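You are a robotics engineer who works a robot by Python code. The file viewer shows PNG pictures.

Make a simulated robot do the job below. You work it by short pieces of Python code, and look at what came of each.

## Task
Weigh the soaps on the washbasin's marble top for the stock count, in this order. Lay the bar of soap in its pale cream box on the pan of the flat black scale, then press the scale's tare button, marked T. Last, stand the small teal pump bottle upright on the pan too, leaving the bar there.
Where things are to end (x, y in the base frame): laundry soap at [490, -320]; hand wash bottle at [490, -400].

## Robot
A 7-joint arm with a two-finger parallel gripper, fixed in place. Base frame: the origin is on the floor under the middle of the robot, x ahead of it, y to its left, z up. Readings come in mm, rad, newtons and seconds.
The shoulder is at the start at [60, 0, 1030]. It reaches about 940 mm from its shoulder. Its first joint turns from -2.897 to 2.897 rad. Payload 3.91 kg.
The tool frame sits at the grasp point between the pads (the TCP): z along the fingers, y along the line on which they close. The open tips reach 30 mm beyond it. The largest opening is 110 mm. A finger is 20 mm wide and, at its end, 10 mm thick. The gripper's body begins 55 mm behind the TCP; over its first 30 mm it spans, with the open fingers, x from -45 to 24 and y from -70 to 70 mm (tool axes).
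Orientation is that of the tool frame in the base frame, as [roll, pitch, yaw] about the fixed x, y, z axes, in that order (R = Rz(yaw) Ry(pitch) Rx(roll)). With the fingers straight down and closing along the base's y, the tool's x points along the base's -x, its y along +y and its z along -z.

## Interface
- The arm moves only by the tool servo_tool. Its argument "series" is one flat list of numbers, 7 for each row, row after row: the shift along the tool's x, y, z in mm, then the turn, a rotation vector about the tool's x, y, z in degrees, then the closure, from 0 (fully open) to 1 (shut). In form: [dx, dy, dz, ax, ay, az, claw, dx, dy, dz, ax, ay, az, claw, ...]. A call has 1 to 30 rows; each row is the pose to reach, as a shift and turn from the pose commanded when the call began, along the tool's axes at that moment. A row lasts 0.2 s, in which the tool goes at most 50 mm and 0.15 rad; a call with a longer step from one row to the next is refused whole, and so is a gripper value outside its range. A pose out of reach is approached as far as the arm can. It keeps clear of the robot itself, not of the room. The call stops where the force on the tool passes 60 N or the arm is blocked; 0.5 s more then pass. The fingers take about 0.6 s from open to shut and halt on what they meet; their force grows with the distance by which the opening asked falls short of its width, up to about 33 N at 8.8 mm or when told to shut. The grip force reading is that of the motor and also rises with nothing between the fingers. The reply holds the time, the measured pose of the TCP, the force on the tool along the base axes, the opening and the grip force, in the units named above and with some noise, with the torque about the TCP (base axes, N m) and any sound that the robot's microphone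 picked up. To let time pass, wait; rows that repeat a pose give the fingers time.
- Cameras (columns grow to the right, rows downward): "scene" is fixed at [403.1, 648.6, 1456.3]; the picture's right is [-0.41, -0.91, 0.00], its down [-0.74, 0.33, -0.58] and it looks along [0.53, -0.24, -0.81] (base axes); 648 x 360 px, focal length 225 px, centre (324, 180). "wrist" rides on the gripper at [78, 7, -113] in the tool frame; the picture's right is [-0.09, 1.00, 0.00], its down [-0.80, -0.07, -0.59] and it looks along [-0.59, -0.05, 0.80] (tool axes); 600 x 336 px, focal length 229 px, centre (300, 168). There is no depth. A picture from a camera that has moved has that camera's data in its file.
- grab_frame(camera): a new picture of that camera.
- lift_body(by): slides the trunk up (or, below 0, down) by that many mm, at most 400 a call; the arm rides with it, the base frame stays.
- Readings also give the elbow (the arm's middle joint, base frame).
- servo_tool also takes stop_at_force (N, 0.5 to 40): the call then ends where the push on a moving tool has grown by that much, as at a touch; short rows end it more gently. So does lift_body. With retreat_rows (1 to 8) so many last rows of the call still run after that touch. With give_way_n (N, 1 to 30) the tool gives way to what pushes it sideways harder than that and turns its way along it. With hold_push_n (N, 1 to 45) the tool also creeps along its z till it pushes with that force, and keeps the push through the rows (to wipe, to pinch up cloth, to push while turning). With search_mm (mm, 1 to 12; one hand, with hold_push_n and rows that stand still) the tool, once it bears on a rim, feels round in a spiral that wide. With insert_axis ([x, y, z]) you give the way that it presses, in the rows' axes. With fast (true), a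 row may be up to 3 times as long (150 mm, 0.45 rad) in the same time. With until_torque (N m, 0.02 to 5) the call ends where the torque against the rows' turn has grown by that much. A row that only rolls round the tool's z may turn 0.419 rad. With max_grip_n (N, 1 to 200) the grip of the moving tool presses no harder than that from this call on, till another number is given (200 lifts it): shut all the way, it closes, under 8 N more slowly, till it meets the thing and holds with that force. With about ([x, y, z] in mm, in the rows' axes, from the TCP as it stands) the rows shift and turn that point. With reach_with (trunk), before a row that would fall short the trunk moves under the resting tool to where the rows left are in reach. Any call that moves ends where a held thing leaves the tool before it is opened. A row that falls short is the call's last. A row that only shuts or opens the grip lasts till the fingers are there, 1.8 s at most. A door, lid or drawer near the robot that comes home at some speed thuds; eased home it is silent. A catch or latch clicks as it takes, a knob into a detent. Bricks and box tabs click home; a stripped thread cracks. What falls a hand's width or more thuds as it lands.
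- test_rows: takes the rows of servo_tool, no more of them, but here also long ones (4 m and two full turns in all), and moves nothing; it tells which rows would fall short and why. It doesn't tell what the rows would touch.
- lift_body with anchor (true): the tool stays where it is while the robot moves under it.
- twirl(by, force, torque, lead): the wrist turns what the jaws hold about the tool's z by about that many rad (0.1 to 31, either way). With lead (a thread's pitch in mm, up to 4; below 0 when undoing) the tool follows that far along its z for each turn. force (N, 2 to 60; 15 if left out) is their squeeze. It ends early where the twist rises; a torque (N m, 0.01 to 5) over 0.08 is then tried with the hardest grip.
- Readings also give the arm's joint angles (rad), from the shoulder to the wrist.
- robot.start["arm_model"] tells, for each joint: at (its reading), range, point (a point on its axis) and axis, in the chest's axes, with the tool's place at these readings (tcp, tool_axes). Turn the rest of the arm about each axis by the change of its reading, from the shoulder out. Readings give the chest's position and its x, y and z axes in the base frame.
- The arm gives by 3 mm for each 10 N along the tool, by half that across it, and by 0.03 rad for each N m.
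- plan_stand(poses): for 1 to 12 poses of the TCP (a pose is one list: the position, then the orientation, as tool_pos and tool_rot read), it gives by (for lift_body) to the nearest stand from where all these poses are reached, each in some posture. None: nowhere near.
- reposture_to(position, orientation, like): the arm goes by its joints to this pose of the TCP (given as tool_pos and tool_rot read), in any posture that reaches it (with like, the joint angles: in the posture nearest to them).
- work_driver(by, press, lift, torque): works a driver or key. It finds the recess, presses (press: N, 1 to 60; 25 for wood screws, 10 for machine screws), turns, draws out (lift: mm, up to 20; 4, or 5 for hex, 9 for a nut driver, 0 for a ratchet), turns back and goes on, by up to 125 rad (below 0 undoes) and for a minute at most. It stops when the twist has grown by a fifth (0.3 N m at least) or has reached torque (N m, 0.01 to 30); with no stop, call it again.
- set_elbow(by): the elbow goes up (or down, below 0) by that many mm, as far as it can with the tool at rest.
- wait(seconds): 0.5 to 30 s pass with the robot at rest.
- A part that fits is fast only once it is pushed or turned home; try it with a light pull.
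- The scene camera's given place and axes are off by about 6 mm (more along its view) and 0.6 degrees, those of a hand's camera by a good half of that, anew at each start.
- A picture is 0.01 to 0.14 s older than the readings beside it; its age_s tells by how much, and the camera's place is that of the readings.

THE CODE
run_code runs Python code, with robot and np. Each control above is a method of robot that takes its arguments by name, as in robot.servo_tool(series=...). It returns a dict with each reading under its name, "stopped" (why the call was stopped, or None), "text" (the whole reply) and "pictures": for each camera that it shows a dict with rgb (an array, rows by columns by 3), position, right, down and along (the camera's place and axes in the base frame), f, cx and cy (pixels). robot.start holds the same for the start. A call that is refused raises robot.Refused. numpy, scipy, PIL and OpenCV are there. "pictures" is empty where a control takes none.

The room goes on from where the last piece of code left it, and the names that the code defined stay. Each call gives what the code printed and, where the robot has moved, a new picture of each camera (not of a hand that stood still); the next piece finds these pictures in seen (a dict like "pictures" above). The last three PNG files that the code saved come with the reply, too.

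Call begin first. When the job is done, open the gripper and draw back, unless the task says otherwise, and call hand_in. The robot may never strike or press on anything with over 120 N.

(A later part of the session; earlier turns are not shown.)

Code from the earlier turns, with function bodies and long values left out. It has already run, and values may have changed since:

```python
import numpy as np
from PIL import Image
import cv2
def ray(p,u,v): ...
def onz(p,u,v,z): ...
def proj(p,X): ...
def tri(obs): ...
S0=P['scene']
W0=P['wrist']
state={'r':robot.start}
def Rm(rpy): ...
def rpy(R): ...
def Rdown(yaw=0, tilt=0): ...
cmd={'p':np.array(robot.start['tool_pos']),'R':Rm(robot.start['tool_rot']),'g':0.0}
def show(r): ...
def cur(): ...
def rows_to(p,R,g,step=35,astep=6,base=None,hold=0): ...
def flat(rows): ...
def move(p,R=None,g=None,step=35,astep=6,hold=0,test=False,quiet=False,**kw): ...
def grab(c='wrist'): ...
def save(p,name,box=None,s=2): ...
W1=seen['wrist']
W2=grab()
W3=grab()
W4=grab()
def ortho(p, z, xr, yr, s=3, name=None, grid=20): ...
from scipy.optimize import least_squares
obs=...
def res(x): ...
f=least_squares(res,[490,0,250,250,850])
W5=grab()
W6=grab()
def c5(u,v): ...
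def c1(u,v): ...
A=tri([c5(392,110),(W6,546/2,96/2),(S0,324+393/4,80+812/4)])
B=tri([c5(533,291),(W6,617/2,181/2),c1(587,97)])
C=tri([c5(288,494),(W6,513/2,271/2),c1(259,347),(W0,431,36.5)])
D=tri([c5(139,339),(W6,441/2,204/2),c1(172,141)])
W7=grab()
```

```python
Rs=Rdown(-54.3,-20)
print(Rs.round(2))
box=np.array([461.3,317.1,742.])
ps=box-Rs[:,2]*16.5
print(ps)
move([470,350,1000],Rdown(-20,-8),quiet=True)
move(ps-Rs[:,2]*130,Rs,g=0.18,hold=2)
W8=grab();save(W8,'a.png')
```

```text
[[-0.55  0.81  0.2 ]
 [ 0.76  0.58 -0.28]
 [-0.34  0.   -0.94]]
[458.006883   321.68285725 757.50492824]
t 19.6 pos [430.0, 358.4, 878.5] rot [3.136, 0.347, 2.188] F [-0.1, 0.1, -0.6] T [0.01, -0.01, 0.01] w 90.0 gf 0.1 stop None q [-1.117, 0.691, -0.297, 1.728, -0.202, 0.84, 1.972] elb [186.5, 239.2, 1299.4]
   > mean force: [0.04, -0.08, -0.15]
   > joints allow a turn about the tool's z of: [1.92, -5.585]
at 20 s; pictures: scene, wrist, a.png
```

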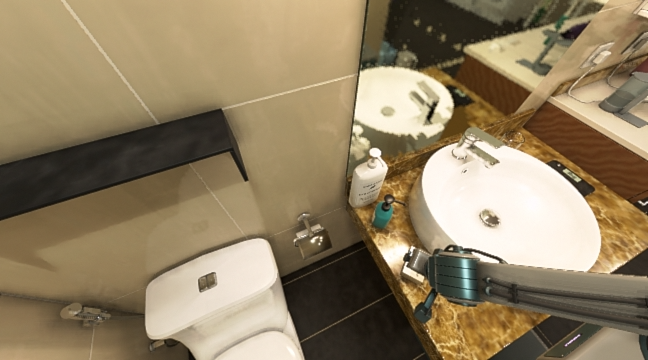

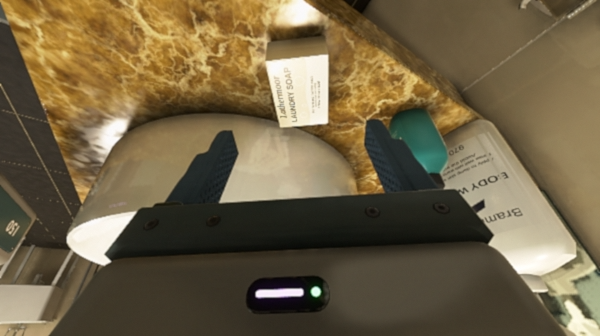

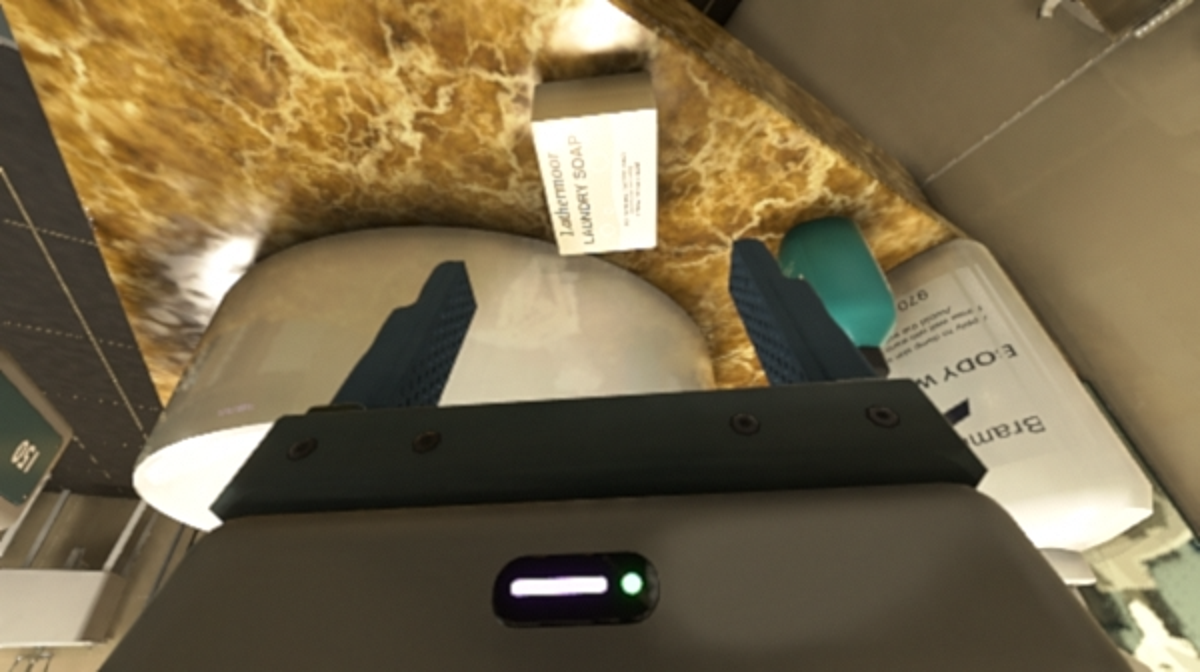

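```python
A=tri([c5(392,110),(W6,546/2,96/2),(W8,531/2,122/2)])
B=tri([c5(533,291),(W6,617/2,181/2),c1(587,97),(W8,657/2,109/2)])
C=tri([c5(288,494),(W6,513/2,271/2),c1(259,347),(W8,655/2,247/2)])
D=tri([c5(139,339),(W6,441/2,204/2),c1(172,141),(W8,560/2,255/2)])
print(A,B,C,D,(A[0]+B[0]+C[0]+D[0])/4)
for z in (715,720,725): print(onz(W8,535/2,85/2,z).round(1),onz(W8,649/2,72/2,z).round(1))
move(ps-Rs[:,2]*50,Rs,hold=2,step=15,stop_at_force=6)
W9=grab();save(W9,'a.png')
```

```text
(array([411.5, 336.8, 755.9]), [1.2, 0.8, 0.4]) (array([460.8, 371. , 753.9]), [0.7, 1.8, 2.3, 1.1]) (array([513.4, 298.1, 754.5]), [0.8, 1.4, 1.8, 1.2]) (array([462.4, 265.4, 758.2]), [1.7, 0.6, 1.2, 1.1]) [462.025 317.825 755.625]
[412.9 333.3 715. ] [461.3 368.4 715. ]
[412.1 335.7 720. ] [459.4 370.1 720. ]
[411.2 338.2 725. ] [457.6 371.9 725. ]
t 23.3 pos [446.9, 335.7, 805.3] rot [-3.138, 0.351, 2.194] F [0.0, -0.1, -0.4] T [-0.01, -0.02, 0.01] w 90.0 gf 0.0 stop None q [-1.068, 0.82, -0.297, 1.756, -0.199, 0.682, 1.962] elb [214.4, 259.2, 1262.2]
   > mean force: [0.07, -0.11, -0.35]
   > joints allow a turn about the tool's z of: [2.094, -5.585]
at 23 s; pictures: scene, wrist, a.png
```

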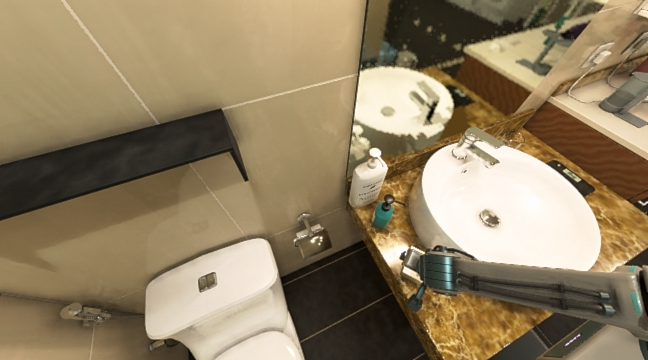

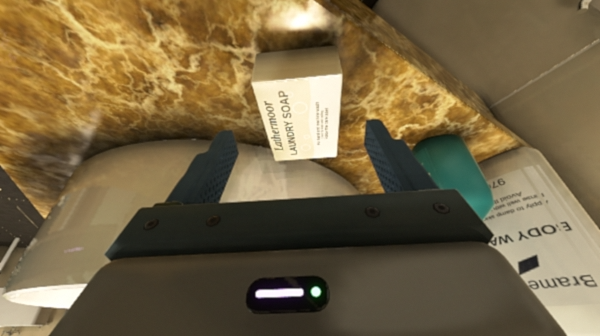

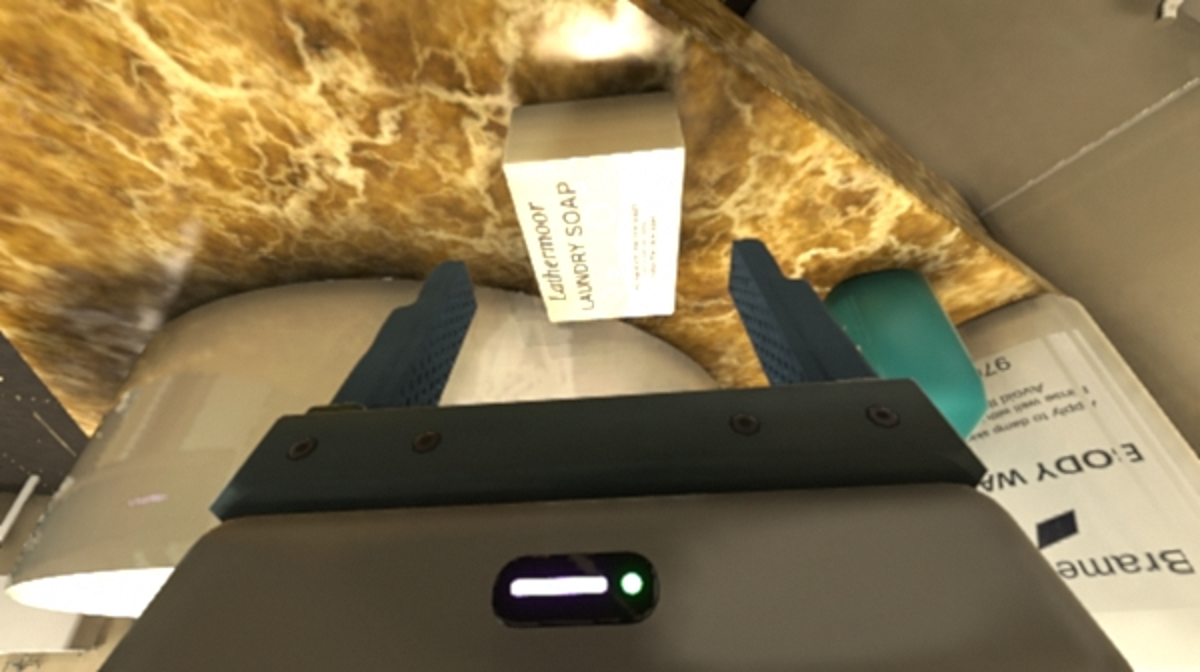

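```python
r=move(ps+[0.4,0.4,0.5],Rs,hold=2,step=12,stop_at_force=5)
if r['stopped'] is None:
    r=robot.servo_tool(series=[0,0,0,0,0,0,1.0]*4,max_grip_n=20);state['r']=r;cmd['g']=1.0;show(r)
```

```text
t 25.9 pos [458.5, 321.2, 757.7] rot [-3.138, 0.351, 2.194] F [-0.7, -0.6, 0.0] T [0.0, -0.05, 0.03] w 90.0 gf 0.0 stop None q [-1.033, 0.918, -0.297, 1.744, -0.194, 0.59, 1.955] elb [235.7, 271.6, 1230.9]
   > mean force: [0.17, -0.09, -0.18]
   > joints allow a turn about the tool's z of: [2.094, -5.585]
t 28.1 pos [458.2, 320.7, 757.7] rot [-3.139, 0.343, 2.195] F [-0.1, -0.2, 0.5] T [0.0, -0.08, 0.03] w 60.0 gf 19.1 stop None q [-1.025, 0.915, -0.29, 1.749, -0.19, 0.586, 1.946] elb [239.2, 271.9, 1234.2]
   > mean force: [0.17, -0.31, 0.46]
   > joints allow a turn about the tool's z of: [2.094, -5.585]
at 28 s; pictures: scene, wrist
```

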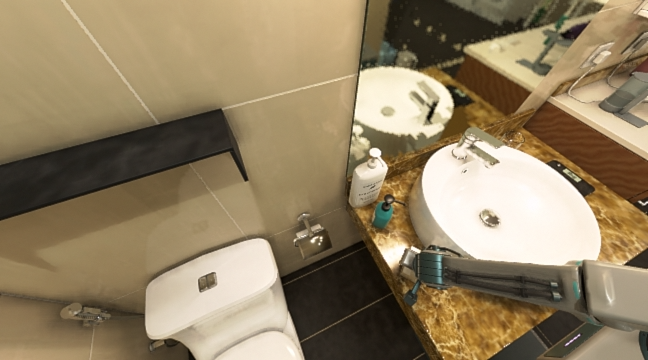

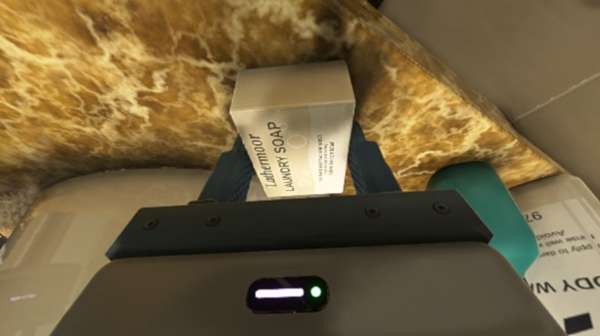

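```python
Wg=seen['wrist']; pg,Rg=cur()
move(pg+[-6,9,30],Rs,step=10,quiet=True)
r=move([440,345,960],Rs,step=25,hold=2)
```

```text
t 31.5 pos [435.7, 343.6, 960.4] rot [-3.141, 0.348, 2.2] F [-0.3, -0.4, -1.8] T [0.03, -0.01, 0.02] w 60.0 gf 19.1 stop None q [-1.119, 0.548, -0.332, 1.709, -0.206, 0.99, 1.888] elb [170.3, 199.8, 1335.9]
   > mean force: [-0.17, -0.16, -1.31]
   > joints allow a turn about the tool's z of: [2.094, -5.411]
at 32 s; pictures: scene, wrist
```

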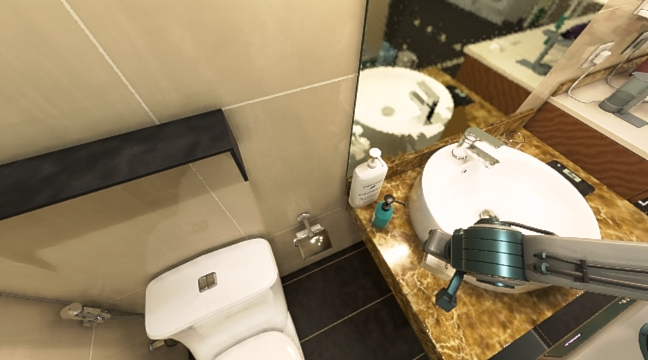

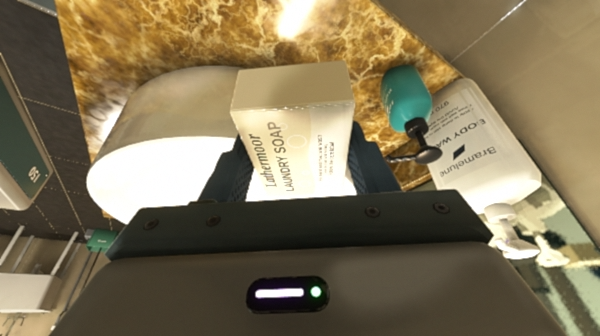

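```python
W10=seen['wrist']
Rp=Rdown(90,-20)
# box centre in the tool frame
bc=Rg.T@(np.array([462,317.7,738.5])-pg);print(bc)
pp=np.array([490,-320,736+17])-Rp@bc;print(pp)
move([470,0,980],Rdown(18,-20),test=True)
move([470,0,980],Rdown(18,-20),step=25,astep=5)
move([490,-345,960],Rp,test=True)
```

```text
[ 2.07319029  1.3810094  19.64369352]
[ 491.3810094  -324.77037725  772.16810669]
every row is in reach
t 35.0 pos [472.0, 1.6, 979.5] rot [-3.135, 0.357, -2.827] F [-0.6, -0.4, -2.8] T [-0.03, 0.02, 0.02] w 60.0 gf 19.5 stop None q [-0.108, 0.11, -0.175, 2.288, 0.346, 0.433, -0.667] elb [139.7, 3.4, 1402.3]
   > joints allow a turn about the tool's z of: [3.84, -2.443]
every row is in reach
at 35 s; pictures: scene, wrist
```

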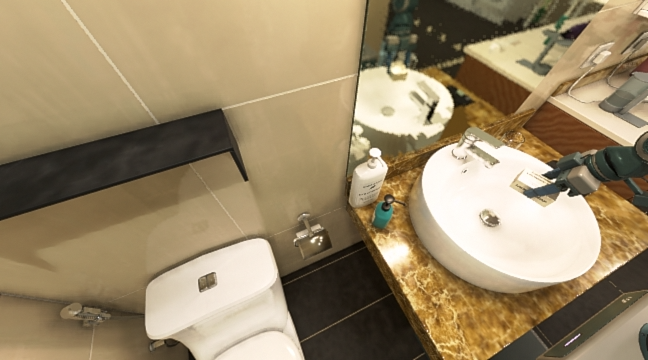

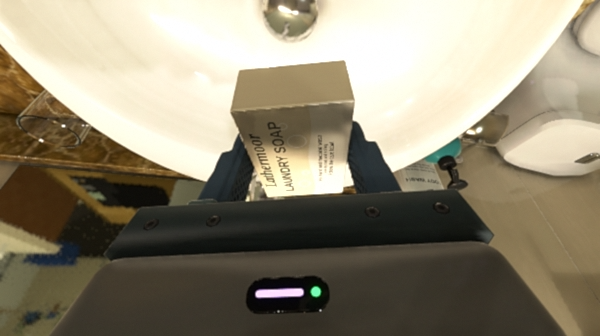

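```python
bc[1]=0; pp=np.array([490,-320,736+17])-Rp@bc
move([490,-350,960],Rp,step=25,astep=5)
move(pp+[0,-8,45],Rp,step=20,hold=2)
W11=grab();save(W11,'a.png')
```

```text
t 38.5 pos [490.3, -351.2, 959.6] rot [3.135, 0.353, -1.573] F [0.1, 0.4, -2.1] T [-0.03, -0.01, 0.03] w 60.0 gf 19.4 stop None q [0.681, 0.728, -0.152, 1.358, 0.347, 1.346, -2.505] elb [274.1, -180.1, 1291.3]
   > joints allow a turn about the tool's z of: [5.934, -1.396]
t 40.7 pos [489.6, -333.1, 817.8] rot [3.141, 0.352, -1.571] F [-0.3, 0.1, -1.9] T [-0.02, 0.02, 0.0] w 60.0 gf 18.7 stop None q [0.677, 0.899, -0.119, 1.485, 0.4, 1.049, -2.585] elb [305.4, -203.6, 1236.7]
   > mean force: [-0.1, -0.06, -3.04]
   > joints allow a turn about the tool's z of: [6.109, -1.396]
at 41 s; pictures: scene, wrist, a.png
```

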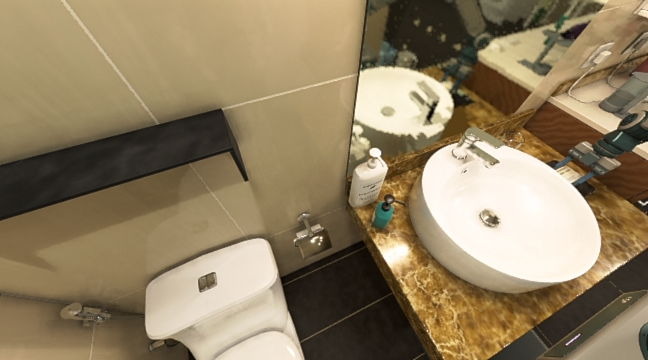

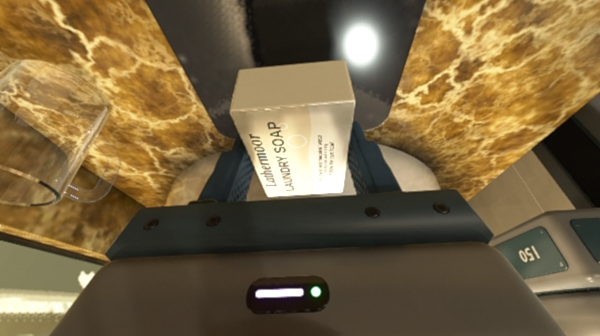

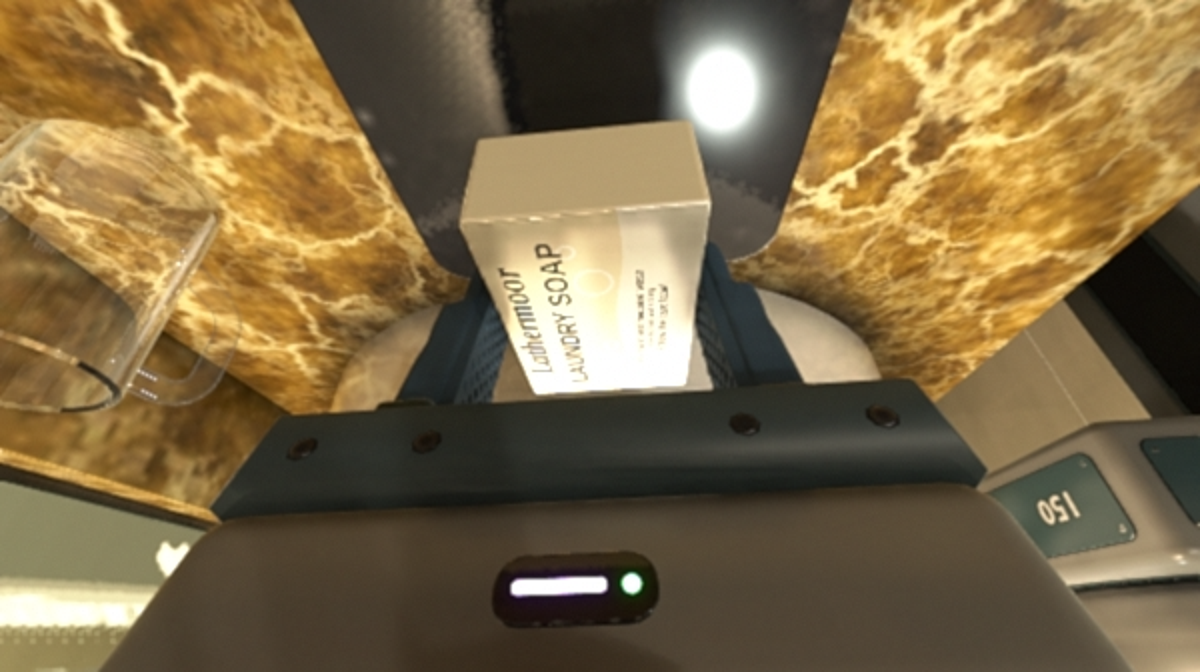

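```python
Rp=Rdown(90,-19.7)
r=move(pp+[0,0,12],Rp,step=10,hold=2,stop_at_force=4)
if r['stopped'] is None:
    r=move(pp+[0,0,-8],Rp,step=1.2,stop_at_force=2.5)
    r=robot.wait(seconds=0.6);state['r']=r;show(r)
```

```text
t 42.6 pos [489.3, -325.2, 782.9] rot [-3.138, 0.34, -1.569] F [-0.2, -0.2, -1.7] T [0.0, 0.02, 0.0] w 60.0 gf 19.0 stop None q [0.675, 0.946, -0.101, 1.508, 0.407, 0.965, -2.595] elb [316.5, -205.4, 1220.5]
   > mean force: [0.15, -0.06, -1.8]
   > joints allow a turn about the tool's z of: [6.109, -1.396]
t 45.0 pos [489.5, -322.5, 776.5] rot [-3.138, 0.34, -1.569] F [-0.3, 0.0, -1.7] T [0.01, -0.04, 0.0] w 60.0 gf 18.9 stop stopped in row 9: the force on the tool changed by as much as was asked; the commanded pose now lies on the row's line, as far along as the tool got q [0.675, 0.956, -0.096, 1.508, 0.408, 0.955, -2.597] elb [318.8, -209.7, 1217.1]
   > joints allow a turn about the tool's z of: [6.109, -1.396]
   > stopped in row 9: the force on the tool changed by as much as was asked; the commanded pose now lies on the row's line, as far along as the tool got
t 45.5 pos [489.5, -322.5, 776.6] rot [-3.138, 0.34, -1.569] F [0.5, -0.5, -2.1] T [-0.03, 0.01, 0.0] w 60.0 gf 19.0 stop None q [0.675, 0.956, -0.096, 1.508, 0.408, 0.955, -2.595] elb [318.8, -209.7, 1217.1]
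   > mean force: [0.12, 0.34, -1.93]
at 46 s; pictures: scene, wrist
```

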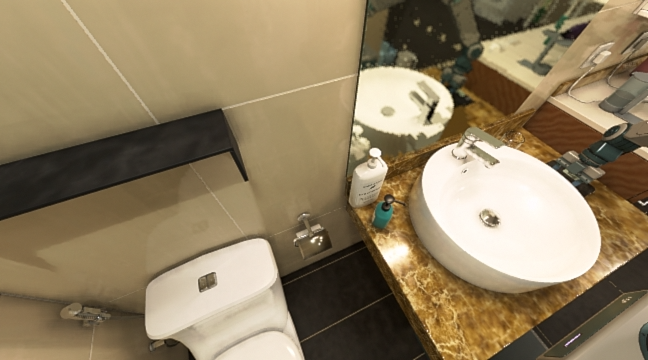

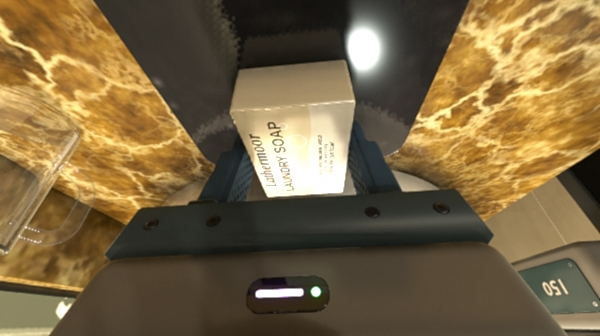

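```python
r=move(pp+[0,0,-5],Rp,step=1.0,stop_at_force=4)
r=robot.wait(seconds=0.6);state['r']=r;show(r)
```

```text
t 46.7 pos [489.9, -322.7, 776.6] rot [3.136, 0.344, -1.572] F [0.0, -0.2, -2.7] T [0.02, 0.03, 0.0] w 60.0 gf 18.8 stop stopped in row 3: the force on the tool changed by as much as was asked; the commanded pose now lies on the row's line, as far along as the tool got q [0.674, 0.962, -0.099, 1.499, 0.403, 0.967, -2.588] elb [318.8, -211.2, 1218.1]
   > joints allow a turn about the tool's z of: [6.109, -1.396]
   > stopped in row 3: the force on the tool changed by as much as was asked; the commanded pose now lies on the row's line, as far along as the tool got
t 47.3 pos [490.0, -322.7, 776.7] rot [3.136, 0.344, -1.572] F [-0.1, -0.4, -1.4] T [-0.01, 0.02, 0.02] w 60.0 gf 18.6 stop None q [0.674, 0.962, -0.098, 1.499, 0.403, 0.967, -2.588] elb [318.8, -211.2, 1218.1]
   > mean force: [0.23, 0.54, -1.76]
at 47 s; pictures: scene, wrist
```

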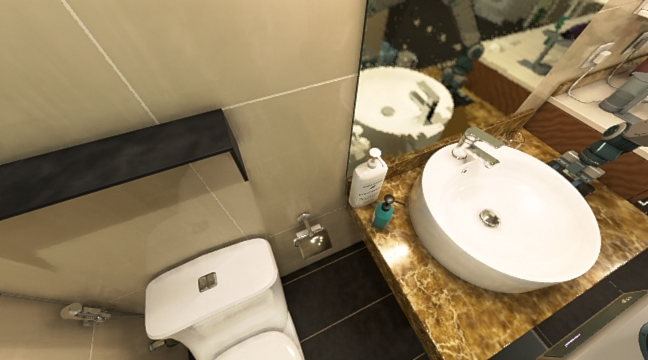

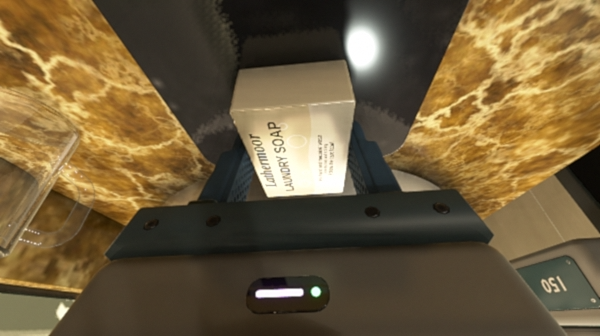

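```python
p,R=cur()
def rel(d,g=None,n=1,hold=2,**kw):
    p,R=cur(); dt=R.T@np.array(d,float)
    if g is None: g=cmd['g']
    rows=[list(dt*i/n)+[0,0,0,g] for i in range(1,n+1)]; rows+=[rows[-1]]*hold
    r=robot.servo_tool(series=flat(rows),**kw);state['r']=r;cmd['g']=g;show(r);return r
r=rel([0,0,-1.2],n=2,hold=3)
```

```text
t 48.3 pos [489.9, -322.8, 776.4] rot [3.139, 0.344, -1.572] F [-0.9, 0.7, 1.5] T [0.01, -0.12, 0.02] w 60.0 gf 18.8 stop None q [0.675, 0.962, -0.096, 1.499, 0.405, 0.963, -2.592] elb [318.7, -211.1, 1215.1]
   > mean force: [-0.71, 0.63, 2.7]
   > joints allow a turn about the tool's z of: [6.109, -1.396]
at 48 s; pictures: scene, wrist
```

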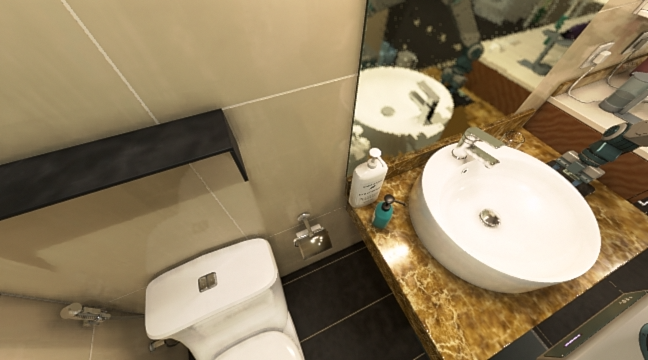

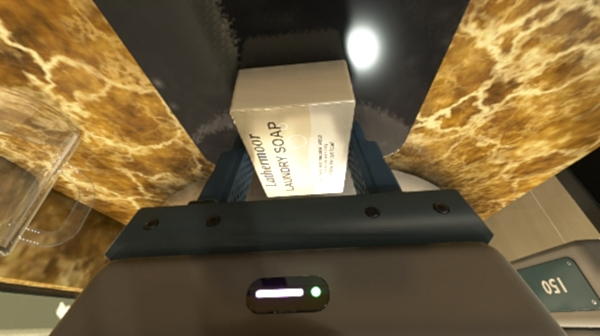

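```python
r=rel([0,0,0],g=0.15,hold=3)
p,R=cur()
move(p-R[:,2]*110,Rp,step=20)
move([490,-400,900],Rdown(0,0),g=0.15,hold=2)
W12=grab();save(W12,'a.png')
```

```text
t 49.9 pos [490.6, -324.8, 775.8] rot [3.136, 0.344, -1.572] F [0.8, -0.1, 1.0] T [0.0, -0.03, -0.03] w 93.9 gf 0.0 stop None q [0.674, 0.962, -0.098, 1.497, 0.403, 0.967, -2.587] elb [318.7, -211.1, 1215.1]
   > mean force: [-0.13, -0.18, -0.36]
   > joints allow a turn about the tool's z of: [6.109, -1.396]
t 51.6 pos [490.9, -361.2, 879.5] rot [-3.137, 0.338, -1.57] F [-0.6, -1.5, -0.4] T [0.01, 0.02, -0.02] w 93.9 gf 0.0 stop None q [0.716, 0.84, -0.112, 1.393, 0.346, 1.183, -2.546] elb [288.8, -204.7, 1256.4]
   > joints allow a turn about the tool's z of: [5.934, -1.396]
t 55.2 pos [489.8, -399.9, 898.3] rot [3.137, 0.001, 3.139] F [-0.1, -0.5, 0.5] T [-0.01, -0.03, 0.02] w 93.9 gf 0.1 stop None q [0.37, 0.824, -0.602, 1.473, 0.517, 1.007, -1.1] elb [332.5, -130.4, 1262.5]
   > mean force: [-0.4, -0.1, -0.14]
   > joints allow a turn about the tool's z of: [4.538, -2.793]
at 55 s; pictures: scene, wrist, a.png
```

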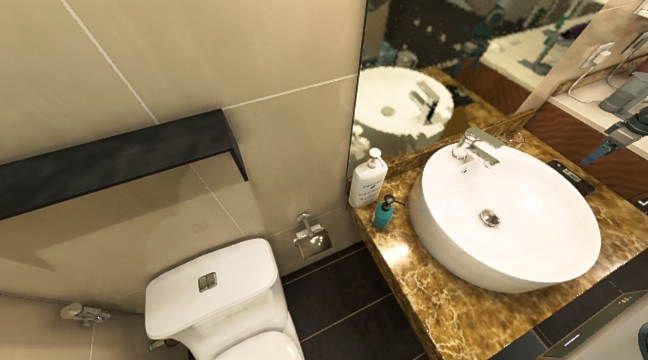

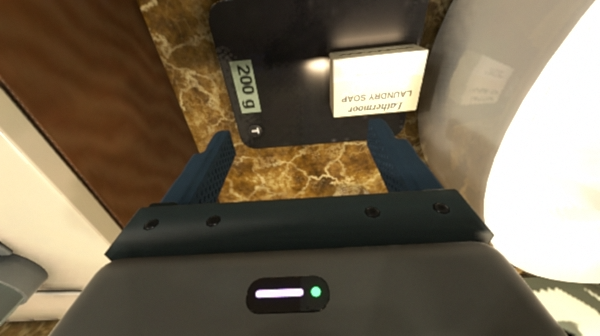

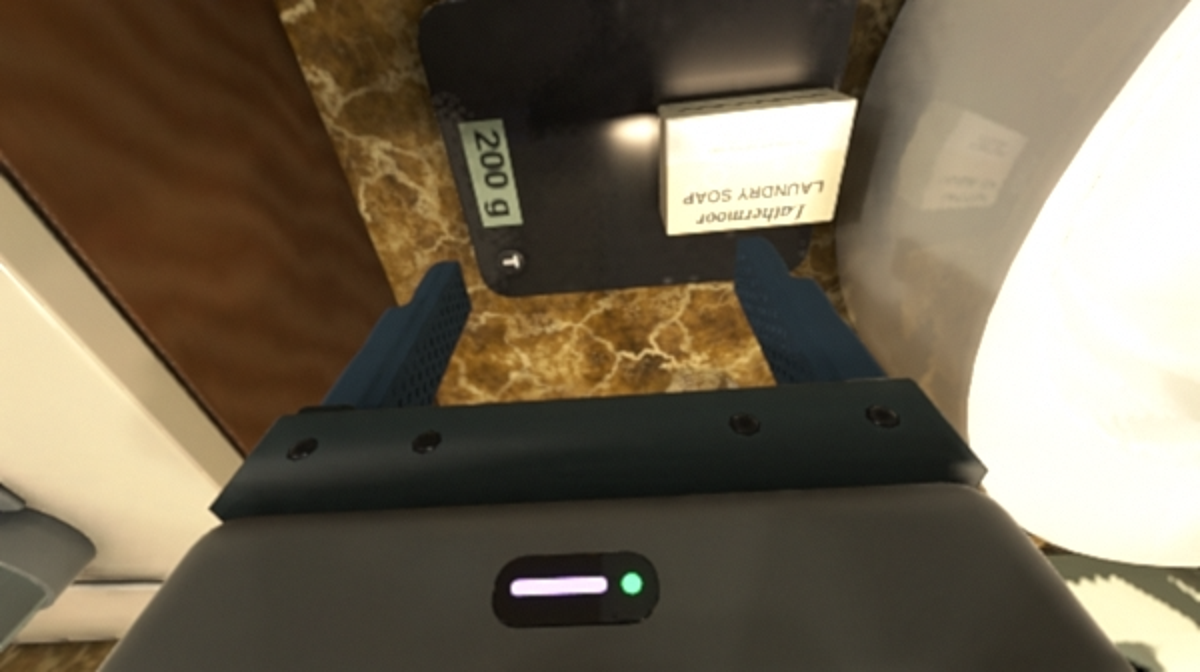

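```python
q=np.array([onz(W12,u/2,v/2,773.5) for u,v in[(665,118),(857,98),(833,220),(668,235)]]);print(q.round(1),q.mean(0))
print(onz(W12,511/2,262/2,740))
move([546,-462,805],Rdown(),g=1.0,step=15,hold=3)
W13=grab();save(W13,'a.png',(200,40,400,220),6)
```

```text
[[ 460.6 -363.7  773.5]
 [ 460.3 -273.7  773.5]
 [ 520.7 -272.5  773.5]
 [ 521.  -362.6  773.5]] [ 490.66164116 -318.12943403  773.5       ]
[ 545.70549783 -461.77695254  740.        ]
t 58.4 pos [545.9, -463.2, 806.3] rot [3.141, 0.0, -3.138] F [0.2, -0.2, -0.2] T [-0.02, 0.02, -0.01] w 6.9 gf 0.1 stop None q [0.518, 1.157, -0.525, 1.04, 0.552, 1.07, -1.037] elb [365.9, -194.9, 1150.7]
   > mean force: [0.17, -0.07, -0.04]
   > joints allow a turn about the tool's z of: [4.189, -2.618]
at 58 s; pictures: scene, wrist, a.png
```

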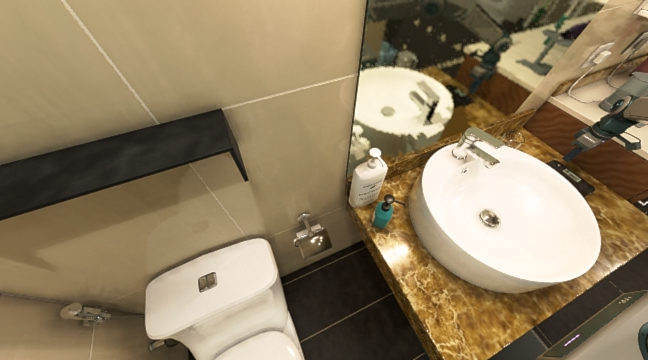

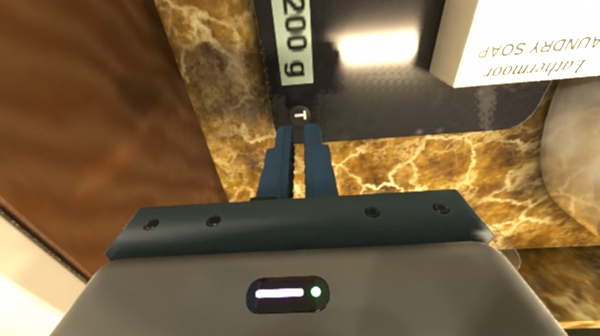

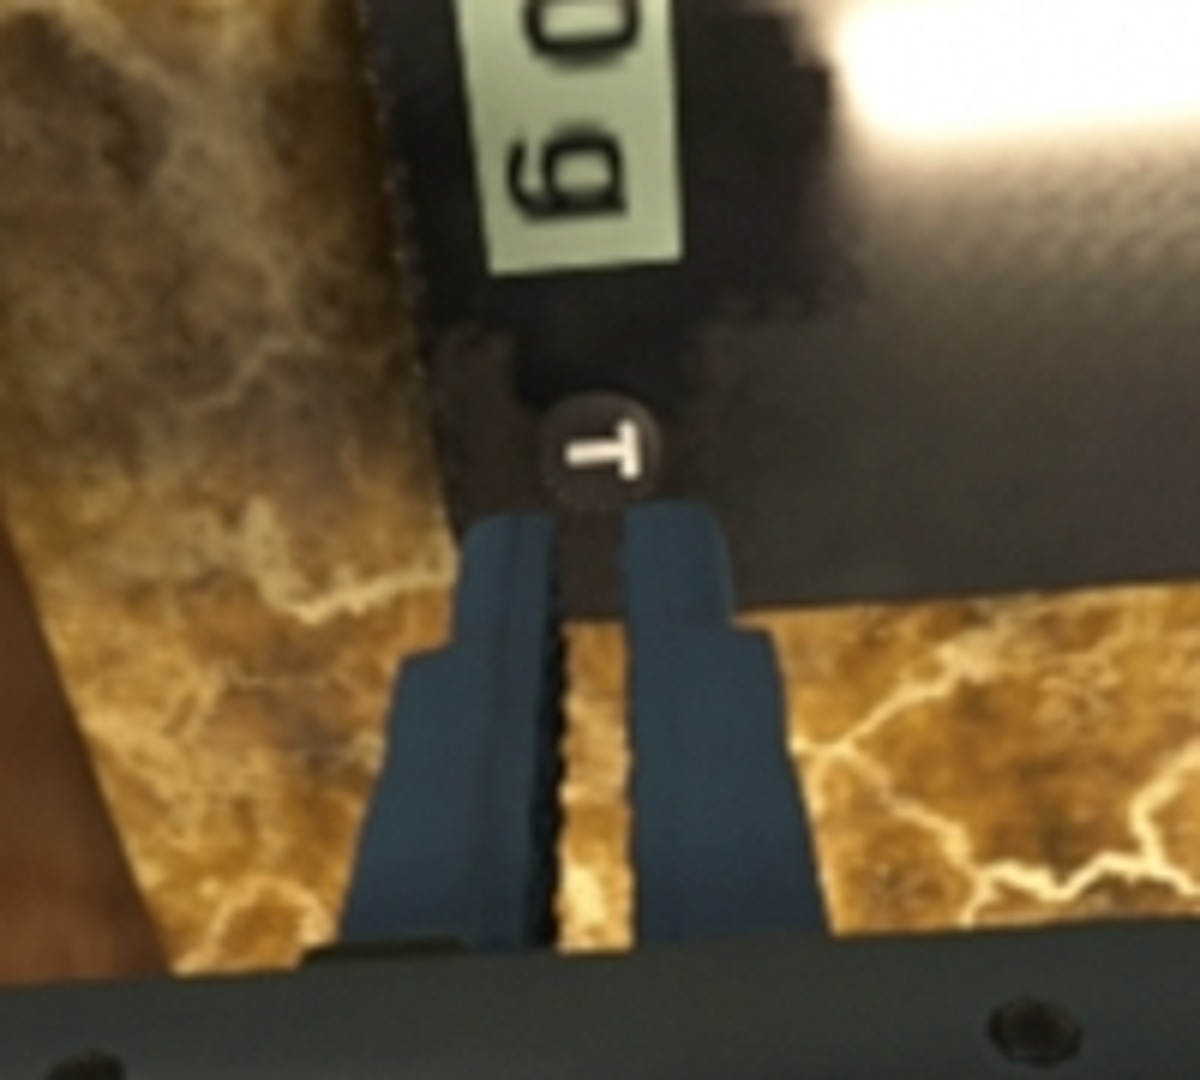

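```python
print(onz(W13,200+602/6,40+451/6,740),tri([(W13,200+602/6,40+451/6),(W12,511/2,262/2),(W3,481/2,270/2),(W2,257/2,246/2)]))
r=move([545.8,-462,781],Rdown(),g=1.0,step=8,hold=4)
W14=grab();save(W14,'a.png',(200,40,400,220),6)
print(onz(W14,300,130,740),proj(W14,[545.8,-462,740]))
```

```text
[ 544.39259637 -461.57809244  740.        ] (array([ 545.6, -461.9,  738.3]), [0.5, 0.9, 1.9, 2.3])
t 60.2 pos [544.8, -460.9, 780.4] rot [3.141, 0.002, -3.14] F [0.0, 0.3, -0.7] T [-0.01, 0.03, 0.05] w 0.1 gf 1.3 stop None q [0.522, 1.189, -0.508, 1.051, 0.559, 1.025, -1.042] elb [368.0, -198.5, 1139.0]
   > mean force: [-0.02, 0.03, 0.06]
   > joints allow a turn about the tool's z of: [4.189, -2.618]
[ 545.1345458  -459.51903615  740.        ] [296.75803017 131.05490989]
at 60 s; pictures: scene, wrist, a.png
```

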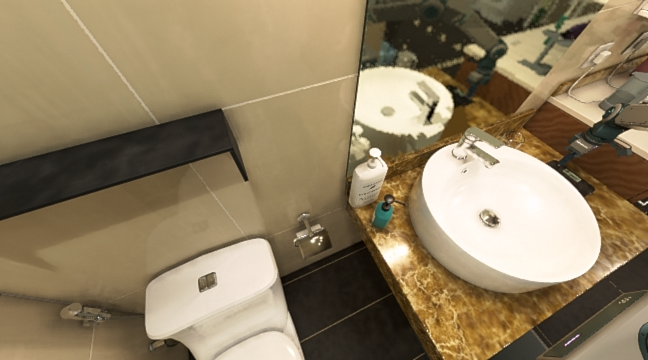

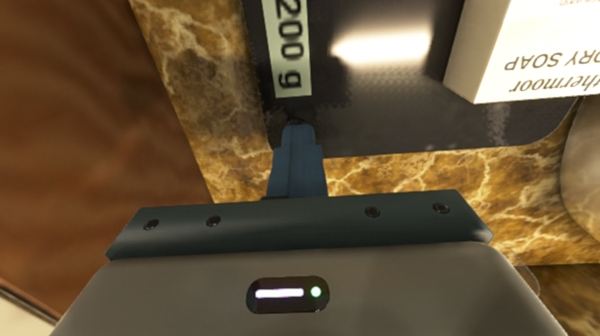

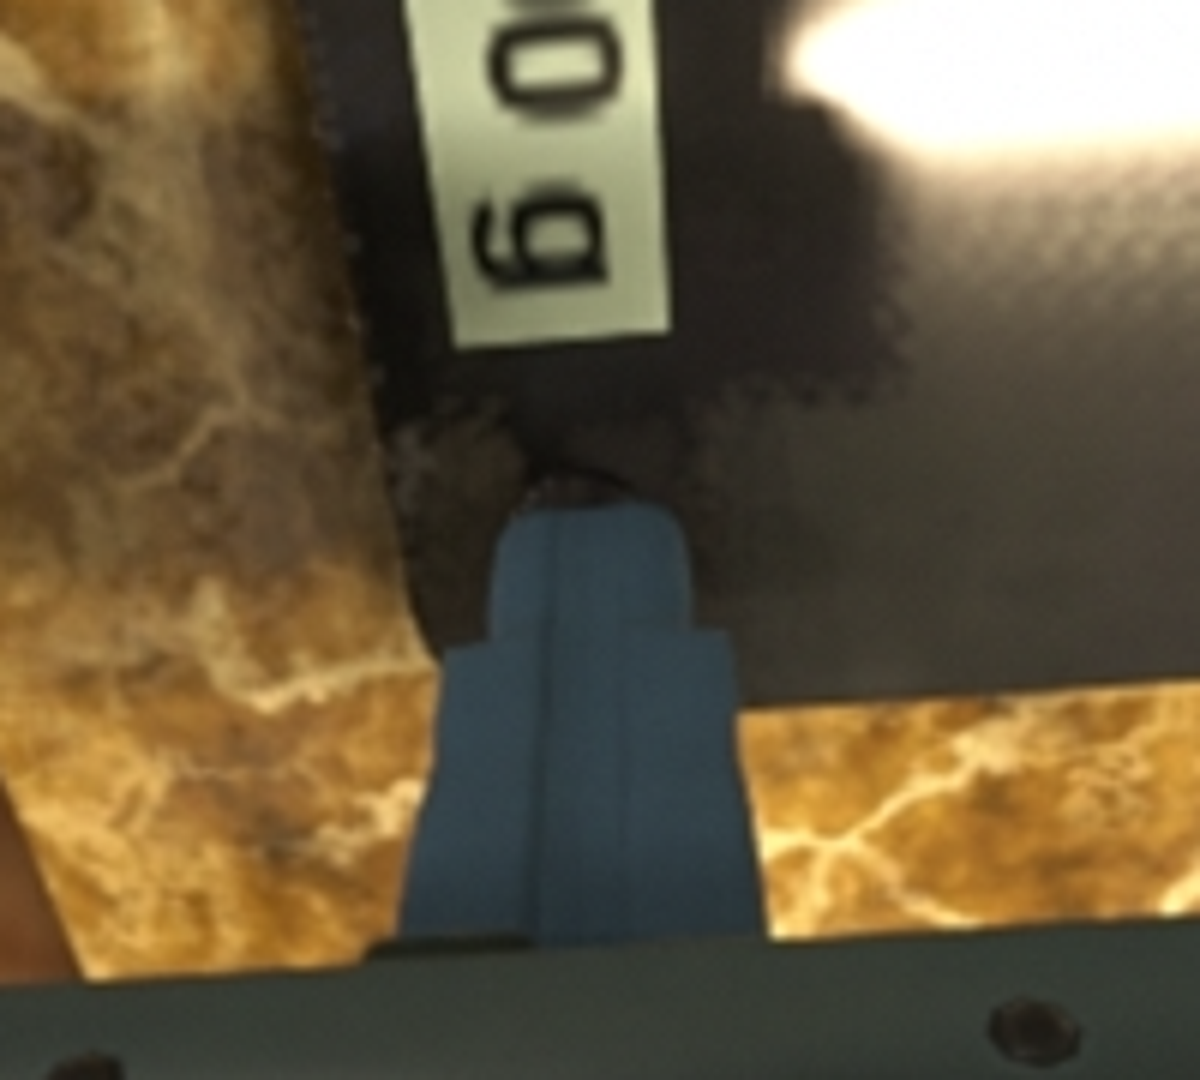

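```python
rows=[[-0.5*min(1,i/4),-1.0*min(1,i/4),i*1.0,0,0,0,1.0] for i in range(1,17)]+[[0,0,-3,0,0,0,1.0],[0,0,-12,0,0,0,1.0],[0,0,-20,0,0,0,1.0]]
r=robot.servo_tool(series=flat(rows),stop_at_force=6,retreat_rows=3);state['r']=r;show(r)
r=robot.wait(seconds=1.5);state['r']=r;show(r)
```

```text
t 65.1 pos [544.8, -462.3, 804.4] rot [-3.14, 0.002, -3.138] F [0.0, -0.7, -0.2] T [0.01, 0.02, -0.05] w 0.1 gf 1.3 stop None q [0.522, 1.152, -0.508, 1.052, 0.538, 1.056, -1.033] elb [363.0, -197.2, 1151.0]
   > joints allow a turn about the tool's z of: [4.189, -2.618]
   > a touch in row 16; it went on from row 17
   > heard: click
t 66.6 pos [544.8, -462.2, 804.3] rot [3.141, 0.002, -3.138] F [0.0, 0.4, 0.3] T [-0.02, 0.03, 0.01] w 0.1 gf 1.5 stop None q [0.524, 1.152, -0.508, 1.052, 0.538, 1.056, -1.033] elb [363.0, -197.2, 1151.0]
   > mean force: [0.08, -0.08, 0.2]
at 67 s; pictures: scene, wrist
```

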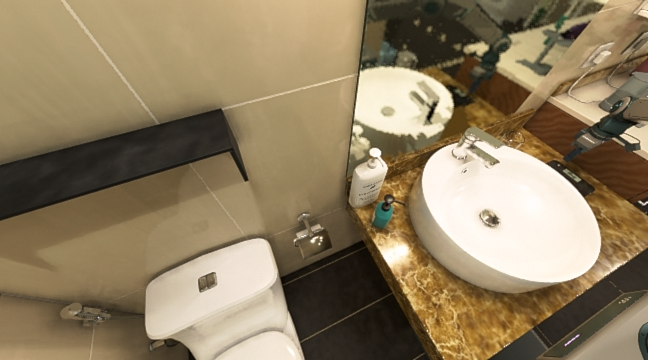

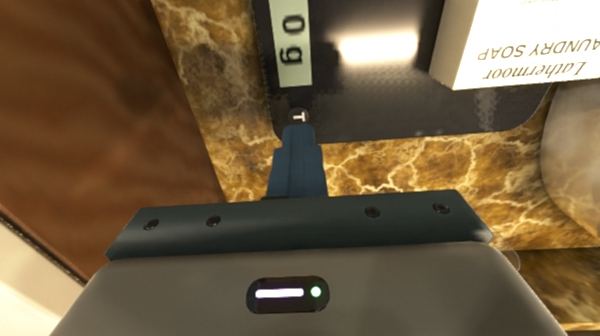

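```python
move([510,-410,980],Rdown(),g=0.0,quiet=True)
Wt=grab()
move([460,0,1000],Rdown(),quiet=True)
move([500,350,980],Rdown(-30,0),quiet=True)
move([570,385,930],Rdown(-54,0),hold=2,step=20)
W15=grab();save(W15,'a.png');save(W10,'b.png',(360,40,520,200),6);save(W7,'c.png',(220,40,380,200),6)
```

```text
t 76.4 pos [572.7, 382.7, 930.3] rot [3.142, -0.003, 2.202] F [-0.3, 0.1, 0.4] T [-0.03, -0.01, 0.02] w 109.7 gf 0.0 stop None q [-0.934, 0.906, -0.562, 1.18, 0.475, 1.183, 1.311] elb [269.0, 243.0, 1238.7]
   > mean force: [0.24, 0.61, 0.23]
   > joints allow a turn about the tool's z of: [1.92, -4.887]
at 76 s; pictures: scene, wrist, a.png, b.png, c.png
```

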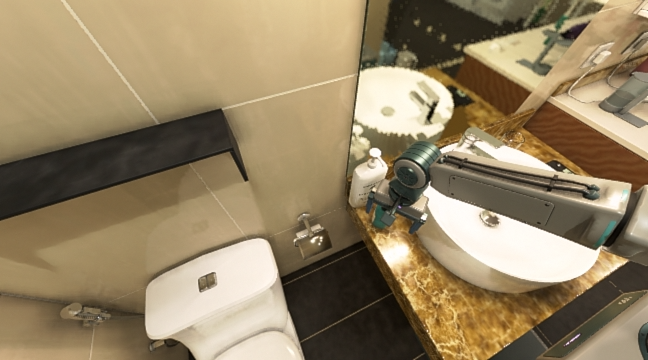

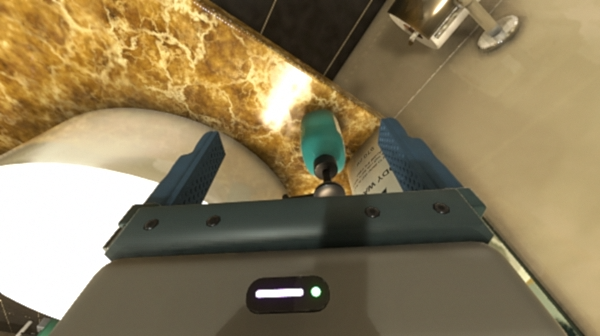

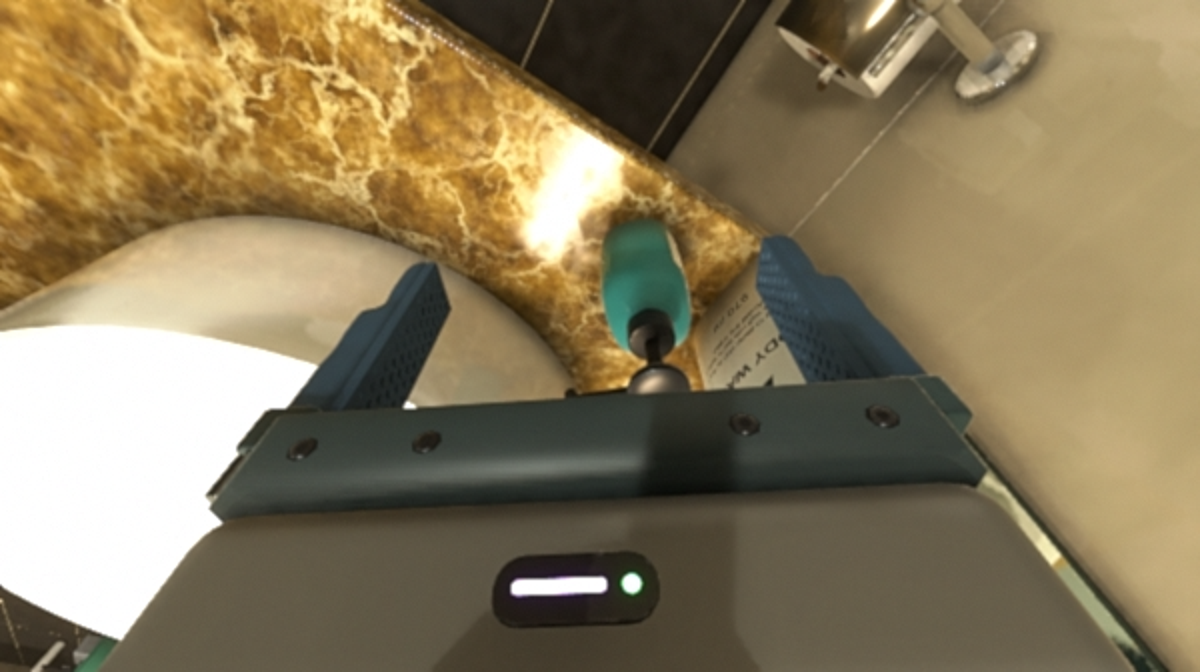

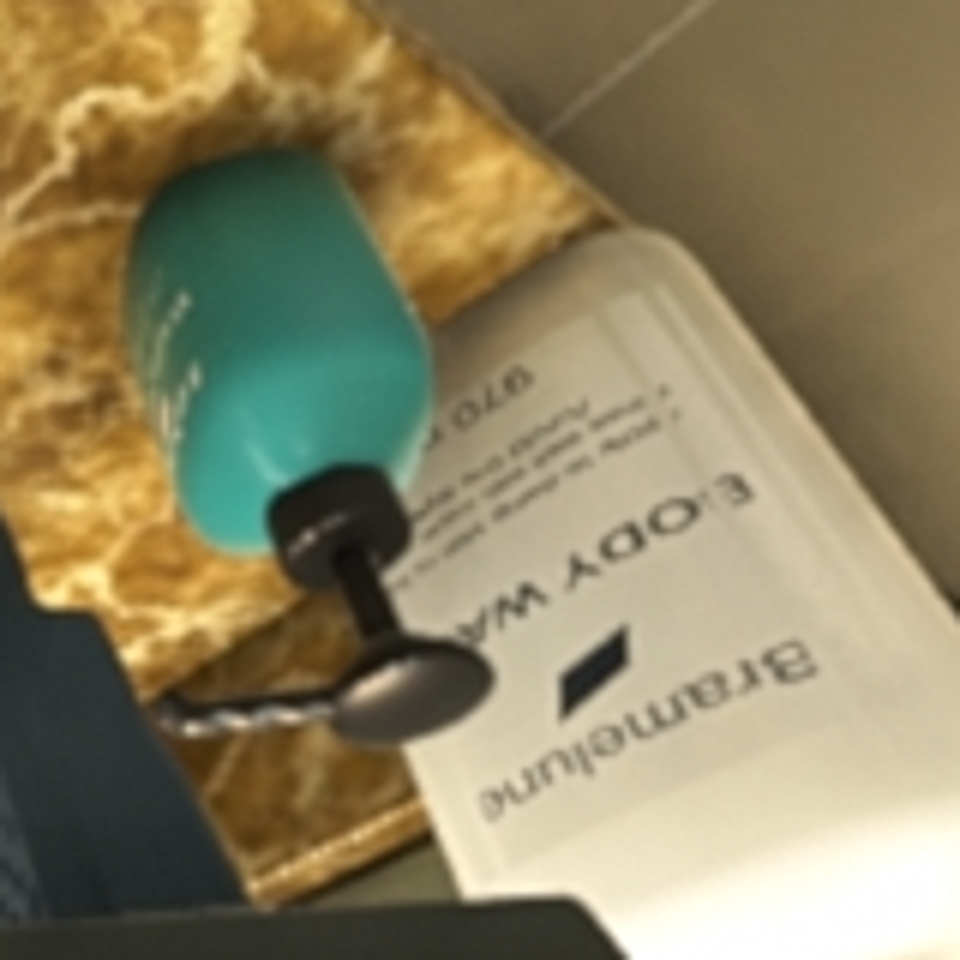

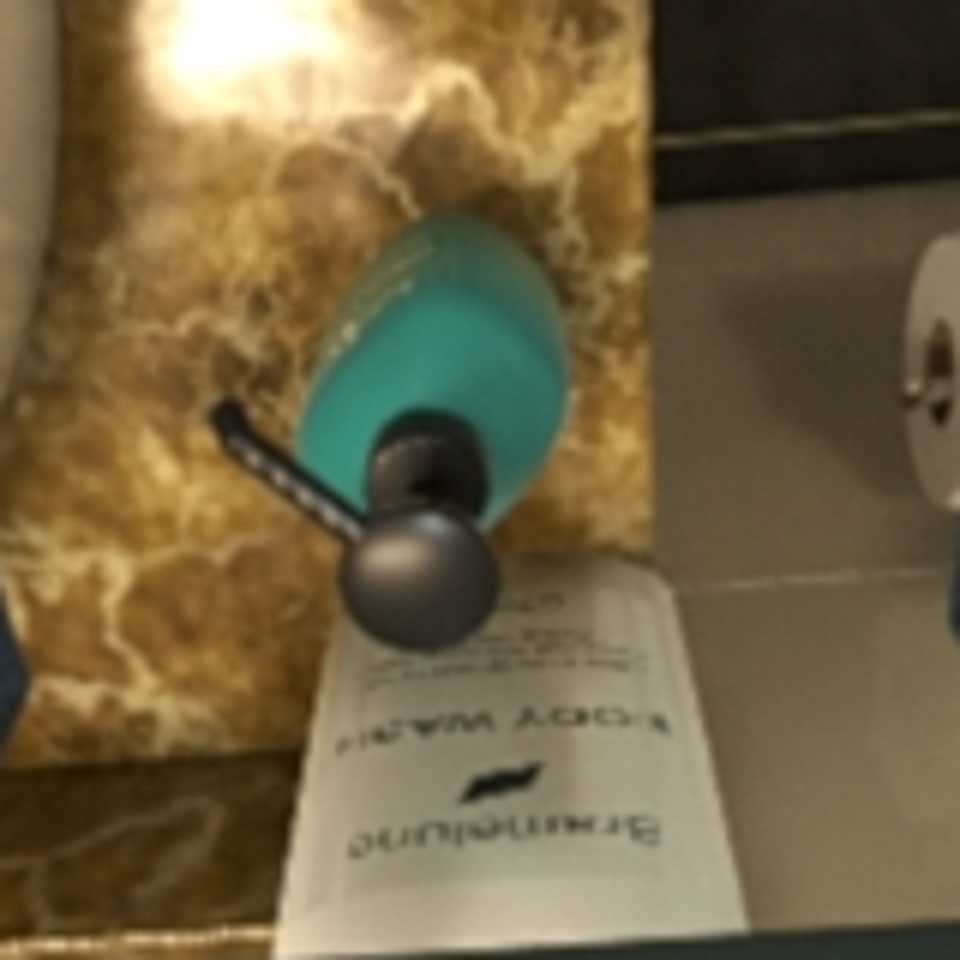

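```python
def c7(u,v): return (W7,220+u/6,40+v/6)
def c10(u,v): return (W10,360+u/6,40+v/6)
print('head',tri([c7(421,578),c10(412,688),(W0,475,169),(W2,1133/2,343/2)]))
print('nozzle',tri([c7(225,412),c10(170,705),(W15,570/2,393/2)]))
print('collar top',tri([c7(428,482),c10(343,548),(W15,653/2,340/2)]))
print('bodywash logo',tri([c7(500,783),c10(595,672)]))
print('bodywash head',tri([(S0,324+205/4,80+288/4),(W10,520,248),(W2,1190/2,535/2)]))
print([onz(W7,*c7(u,v)[1:],721).round() for u,v in[(640,560),(480,560),(200,768)]])
def teal(p):
    a=p['rgb'].astype(float); return (a[...,1]>a[...,0]*1.25+3)&(a[...,2]>a[...,0]*1.05)&(a[...,1]>a[...,2]*0.98)
views=[W7,W10,W15,W5,S0,W0,W8,W9]
ims=[]
for p in views:
    c=proj(p,[640,328,780]).astype(int); m=teal(p)
    a=p['rgb'].copy(); 
    s=6; x0,y0=c[0]-45,c[1]-45
    big=np.array(Image.fromarray(a).crop((x0,y0,x0+90,y0+90)).resize((360,360),Image.BICUBIC))
    for z,col in [(721,(255,0,0)),(780,(255,255,0)),(800,(255,0,255))]:
        pts=[]
        for t in np.linspace(0,2*np.pi,40):
            e=33*np.sign(np.cos(t))*abs(np.cos(t))**0.8*np.array([-0.58,0.81])+22*np.sign(np.sin(t))*abs(np.sin(t))**0.8*np.array([0.81,0.58])
            pts.append((proj(p,[640+e[0],328+e[1],z])-[x0,y0])*4)
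        cv2.polylines(big,[np.array(pts).astype(np.int32)],True,col,1)
    ims.append(big)
Image.fromarray(np.vstack([np.hstack(ims[:4]),np.hstack(ims[4:])])).save('a.png')
```

```text
head (array([641. , 328.8, 871.3]), [1.4, 0.6, 1.0, 1.4])
nozzle (array([606.1, 296.2, 866.2]), [0.7, 1.5, 1.9])
collar top (array([640. , 328.9, 831.2]), [0.9, 1.9, 1.1])
bodywash logo (array([712. , 339.2, 848. ]), [0.8, 0.8])
bodywash head (array([747.6, 336.6, 978.6]), [1.9, 1.6, 0.5])
[array([723., 386., 721.]), array([719., 335., 721.]), array([792., 228., 721.])]
at 76 s; pictures: a.png
```

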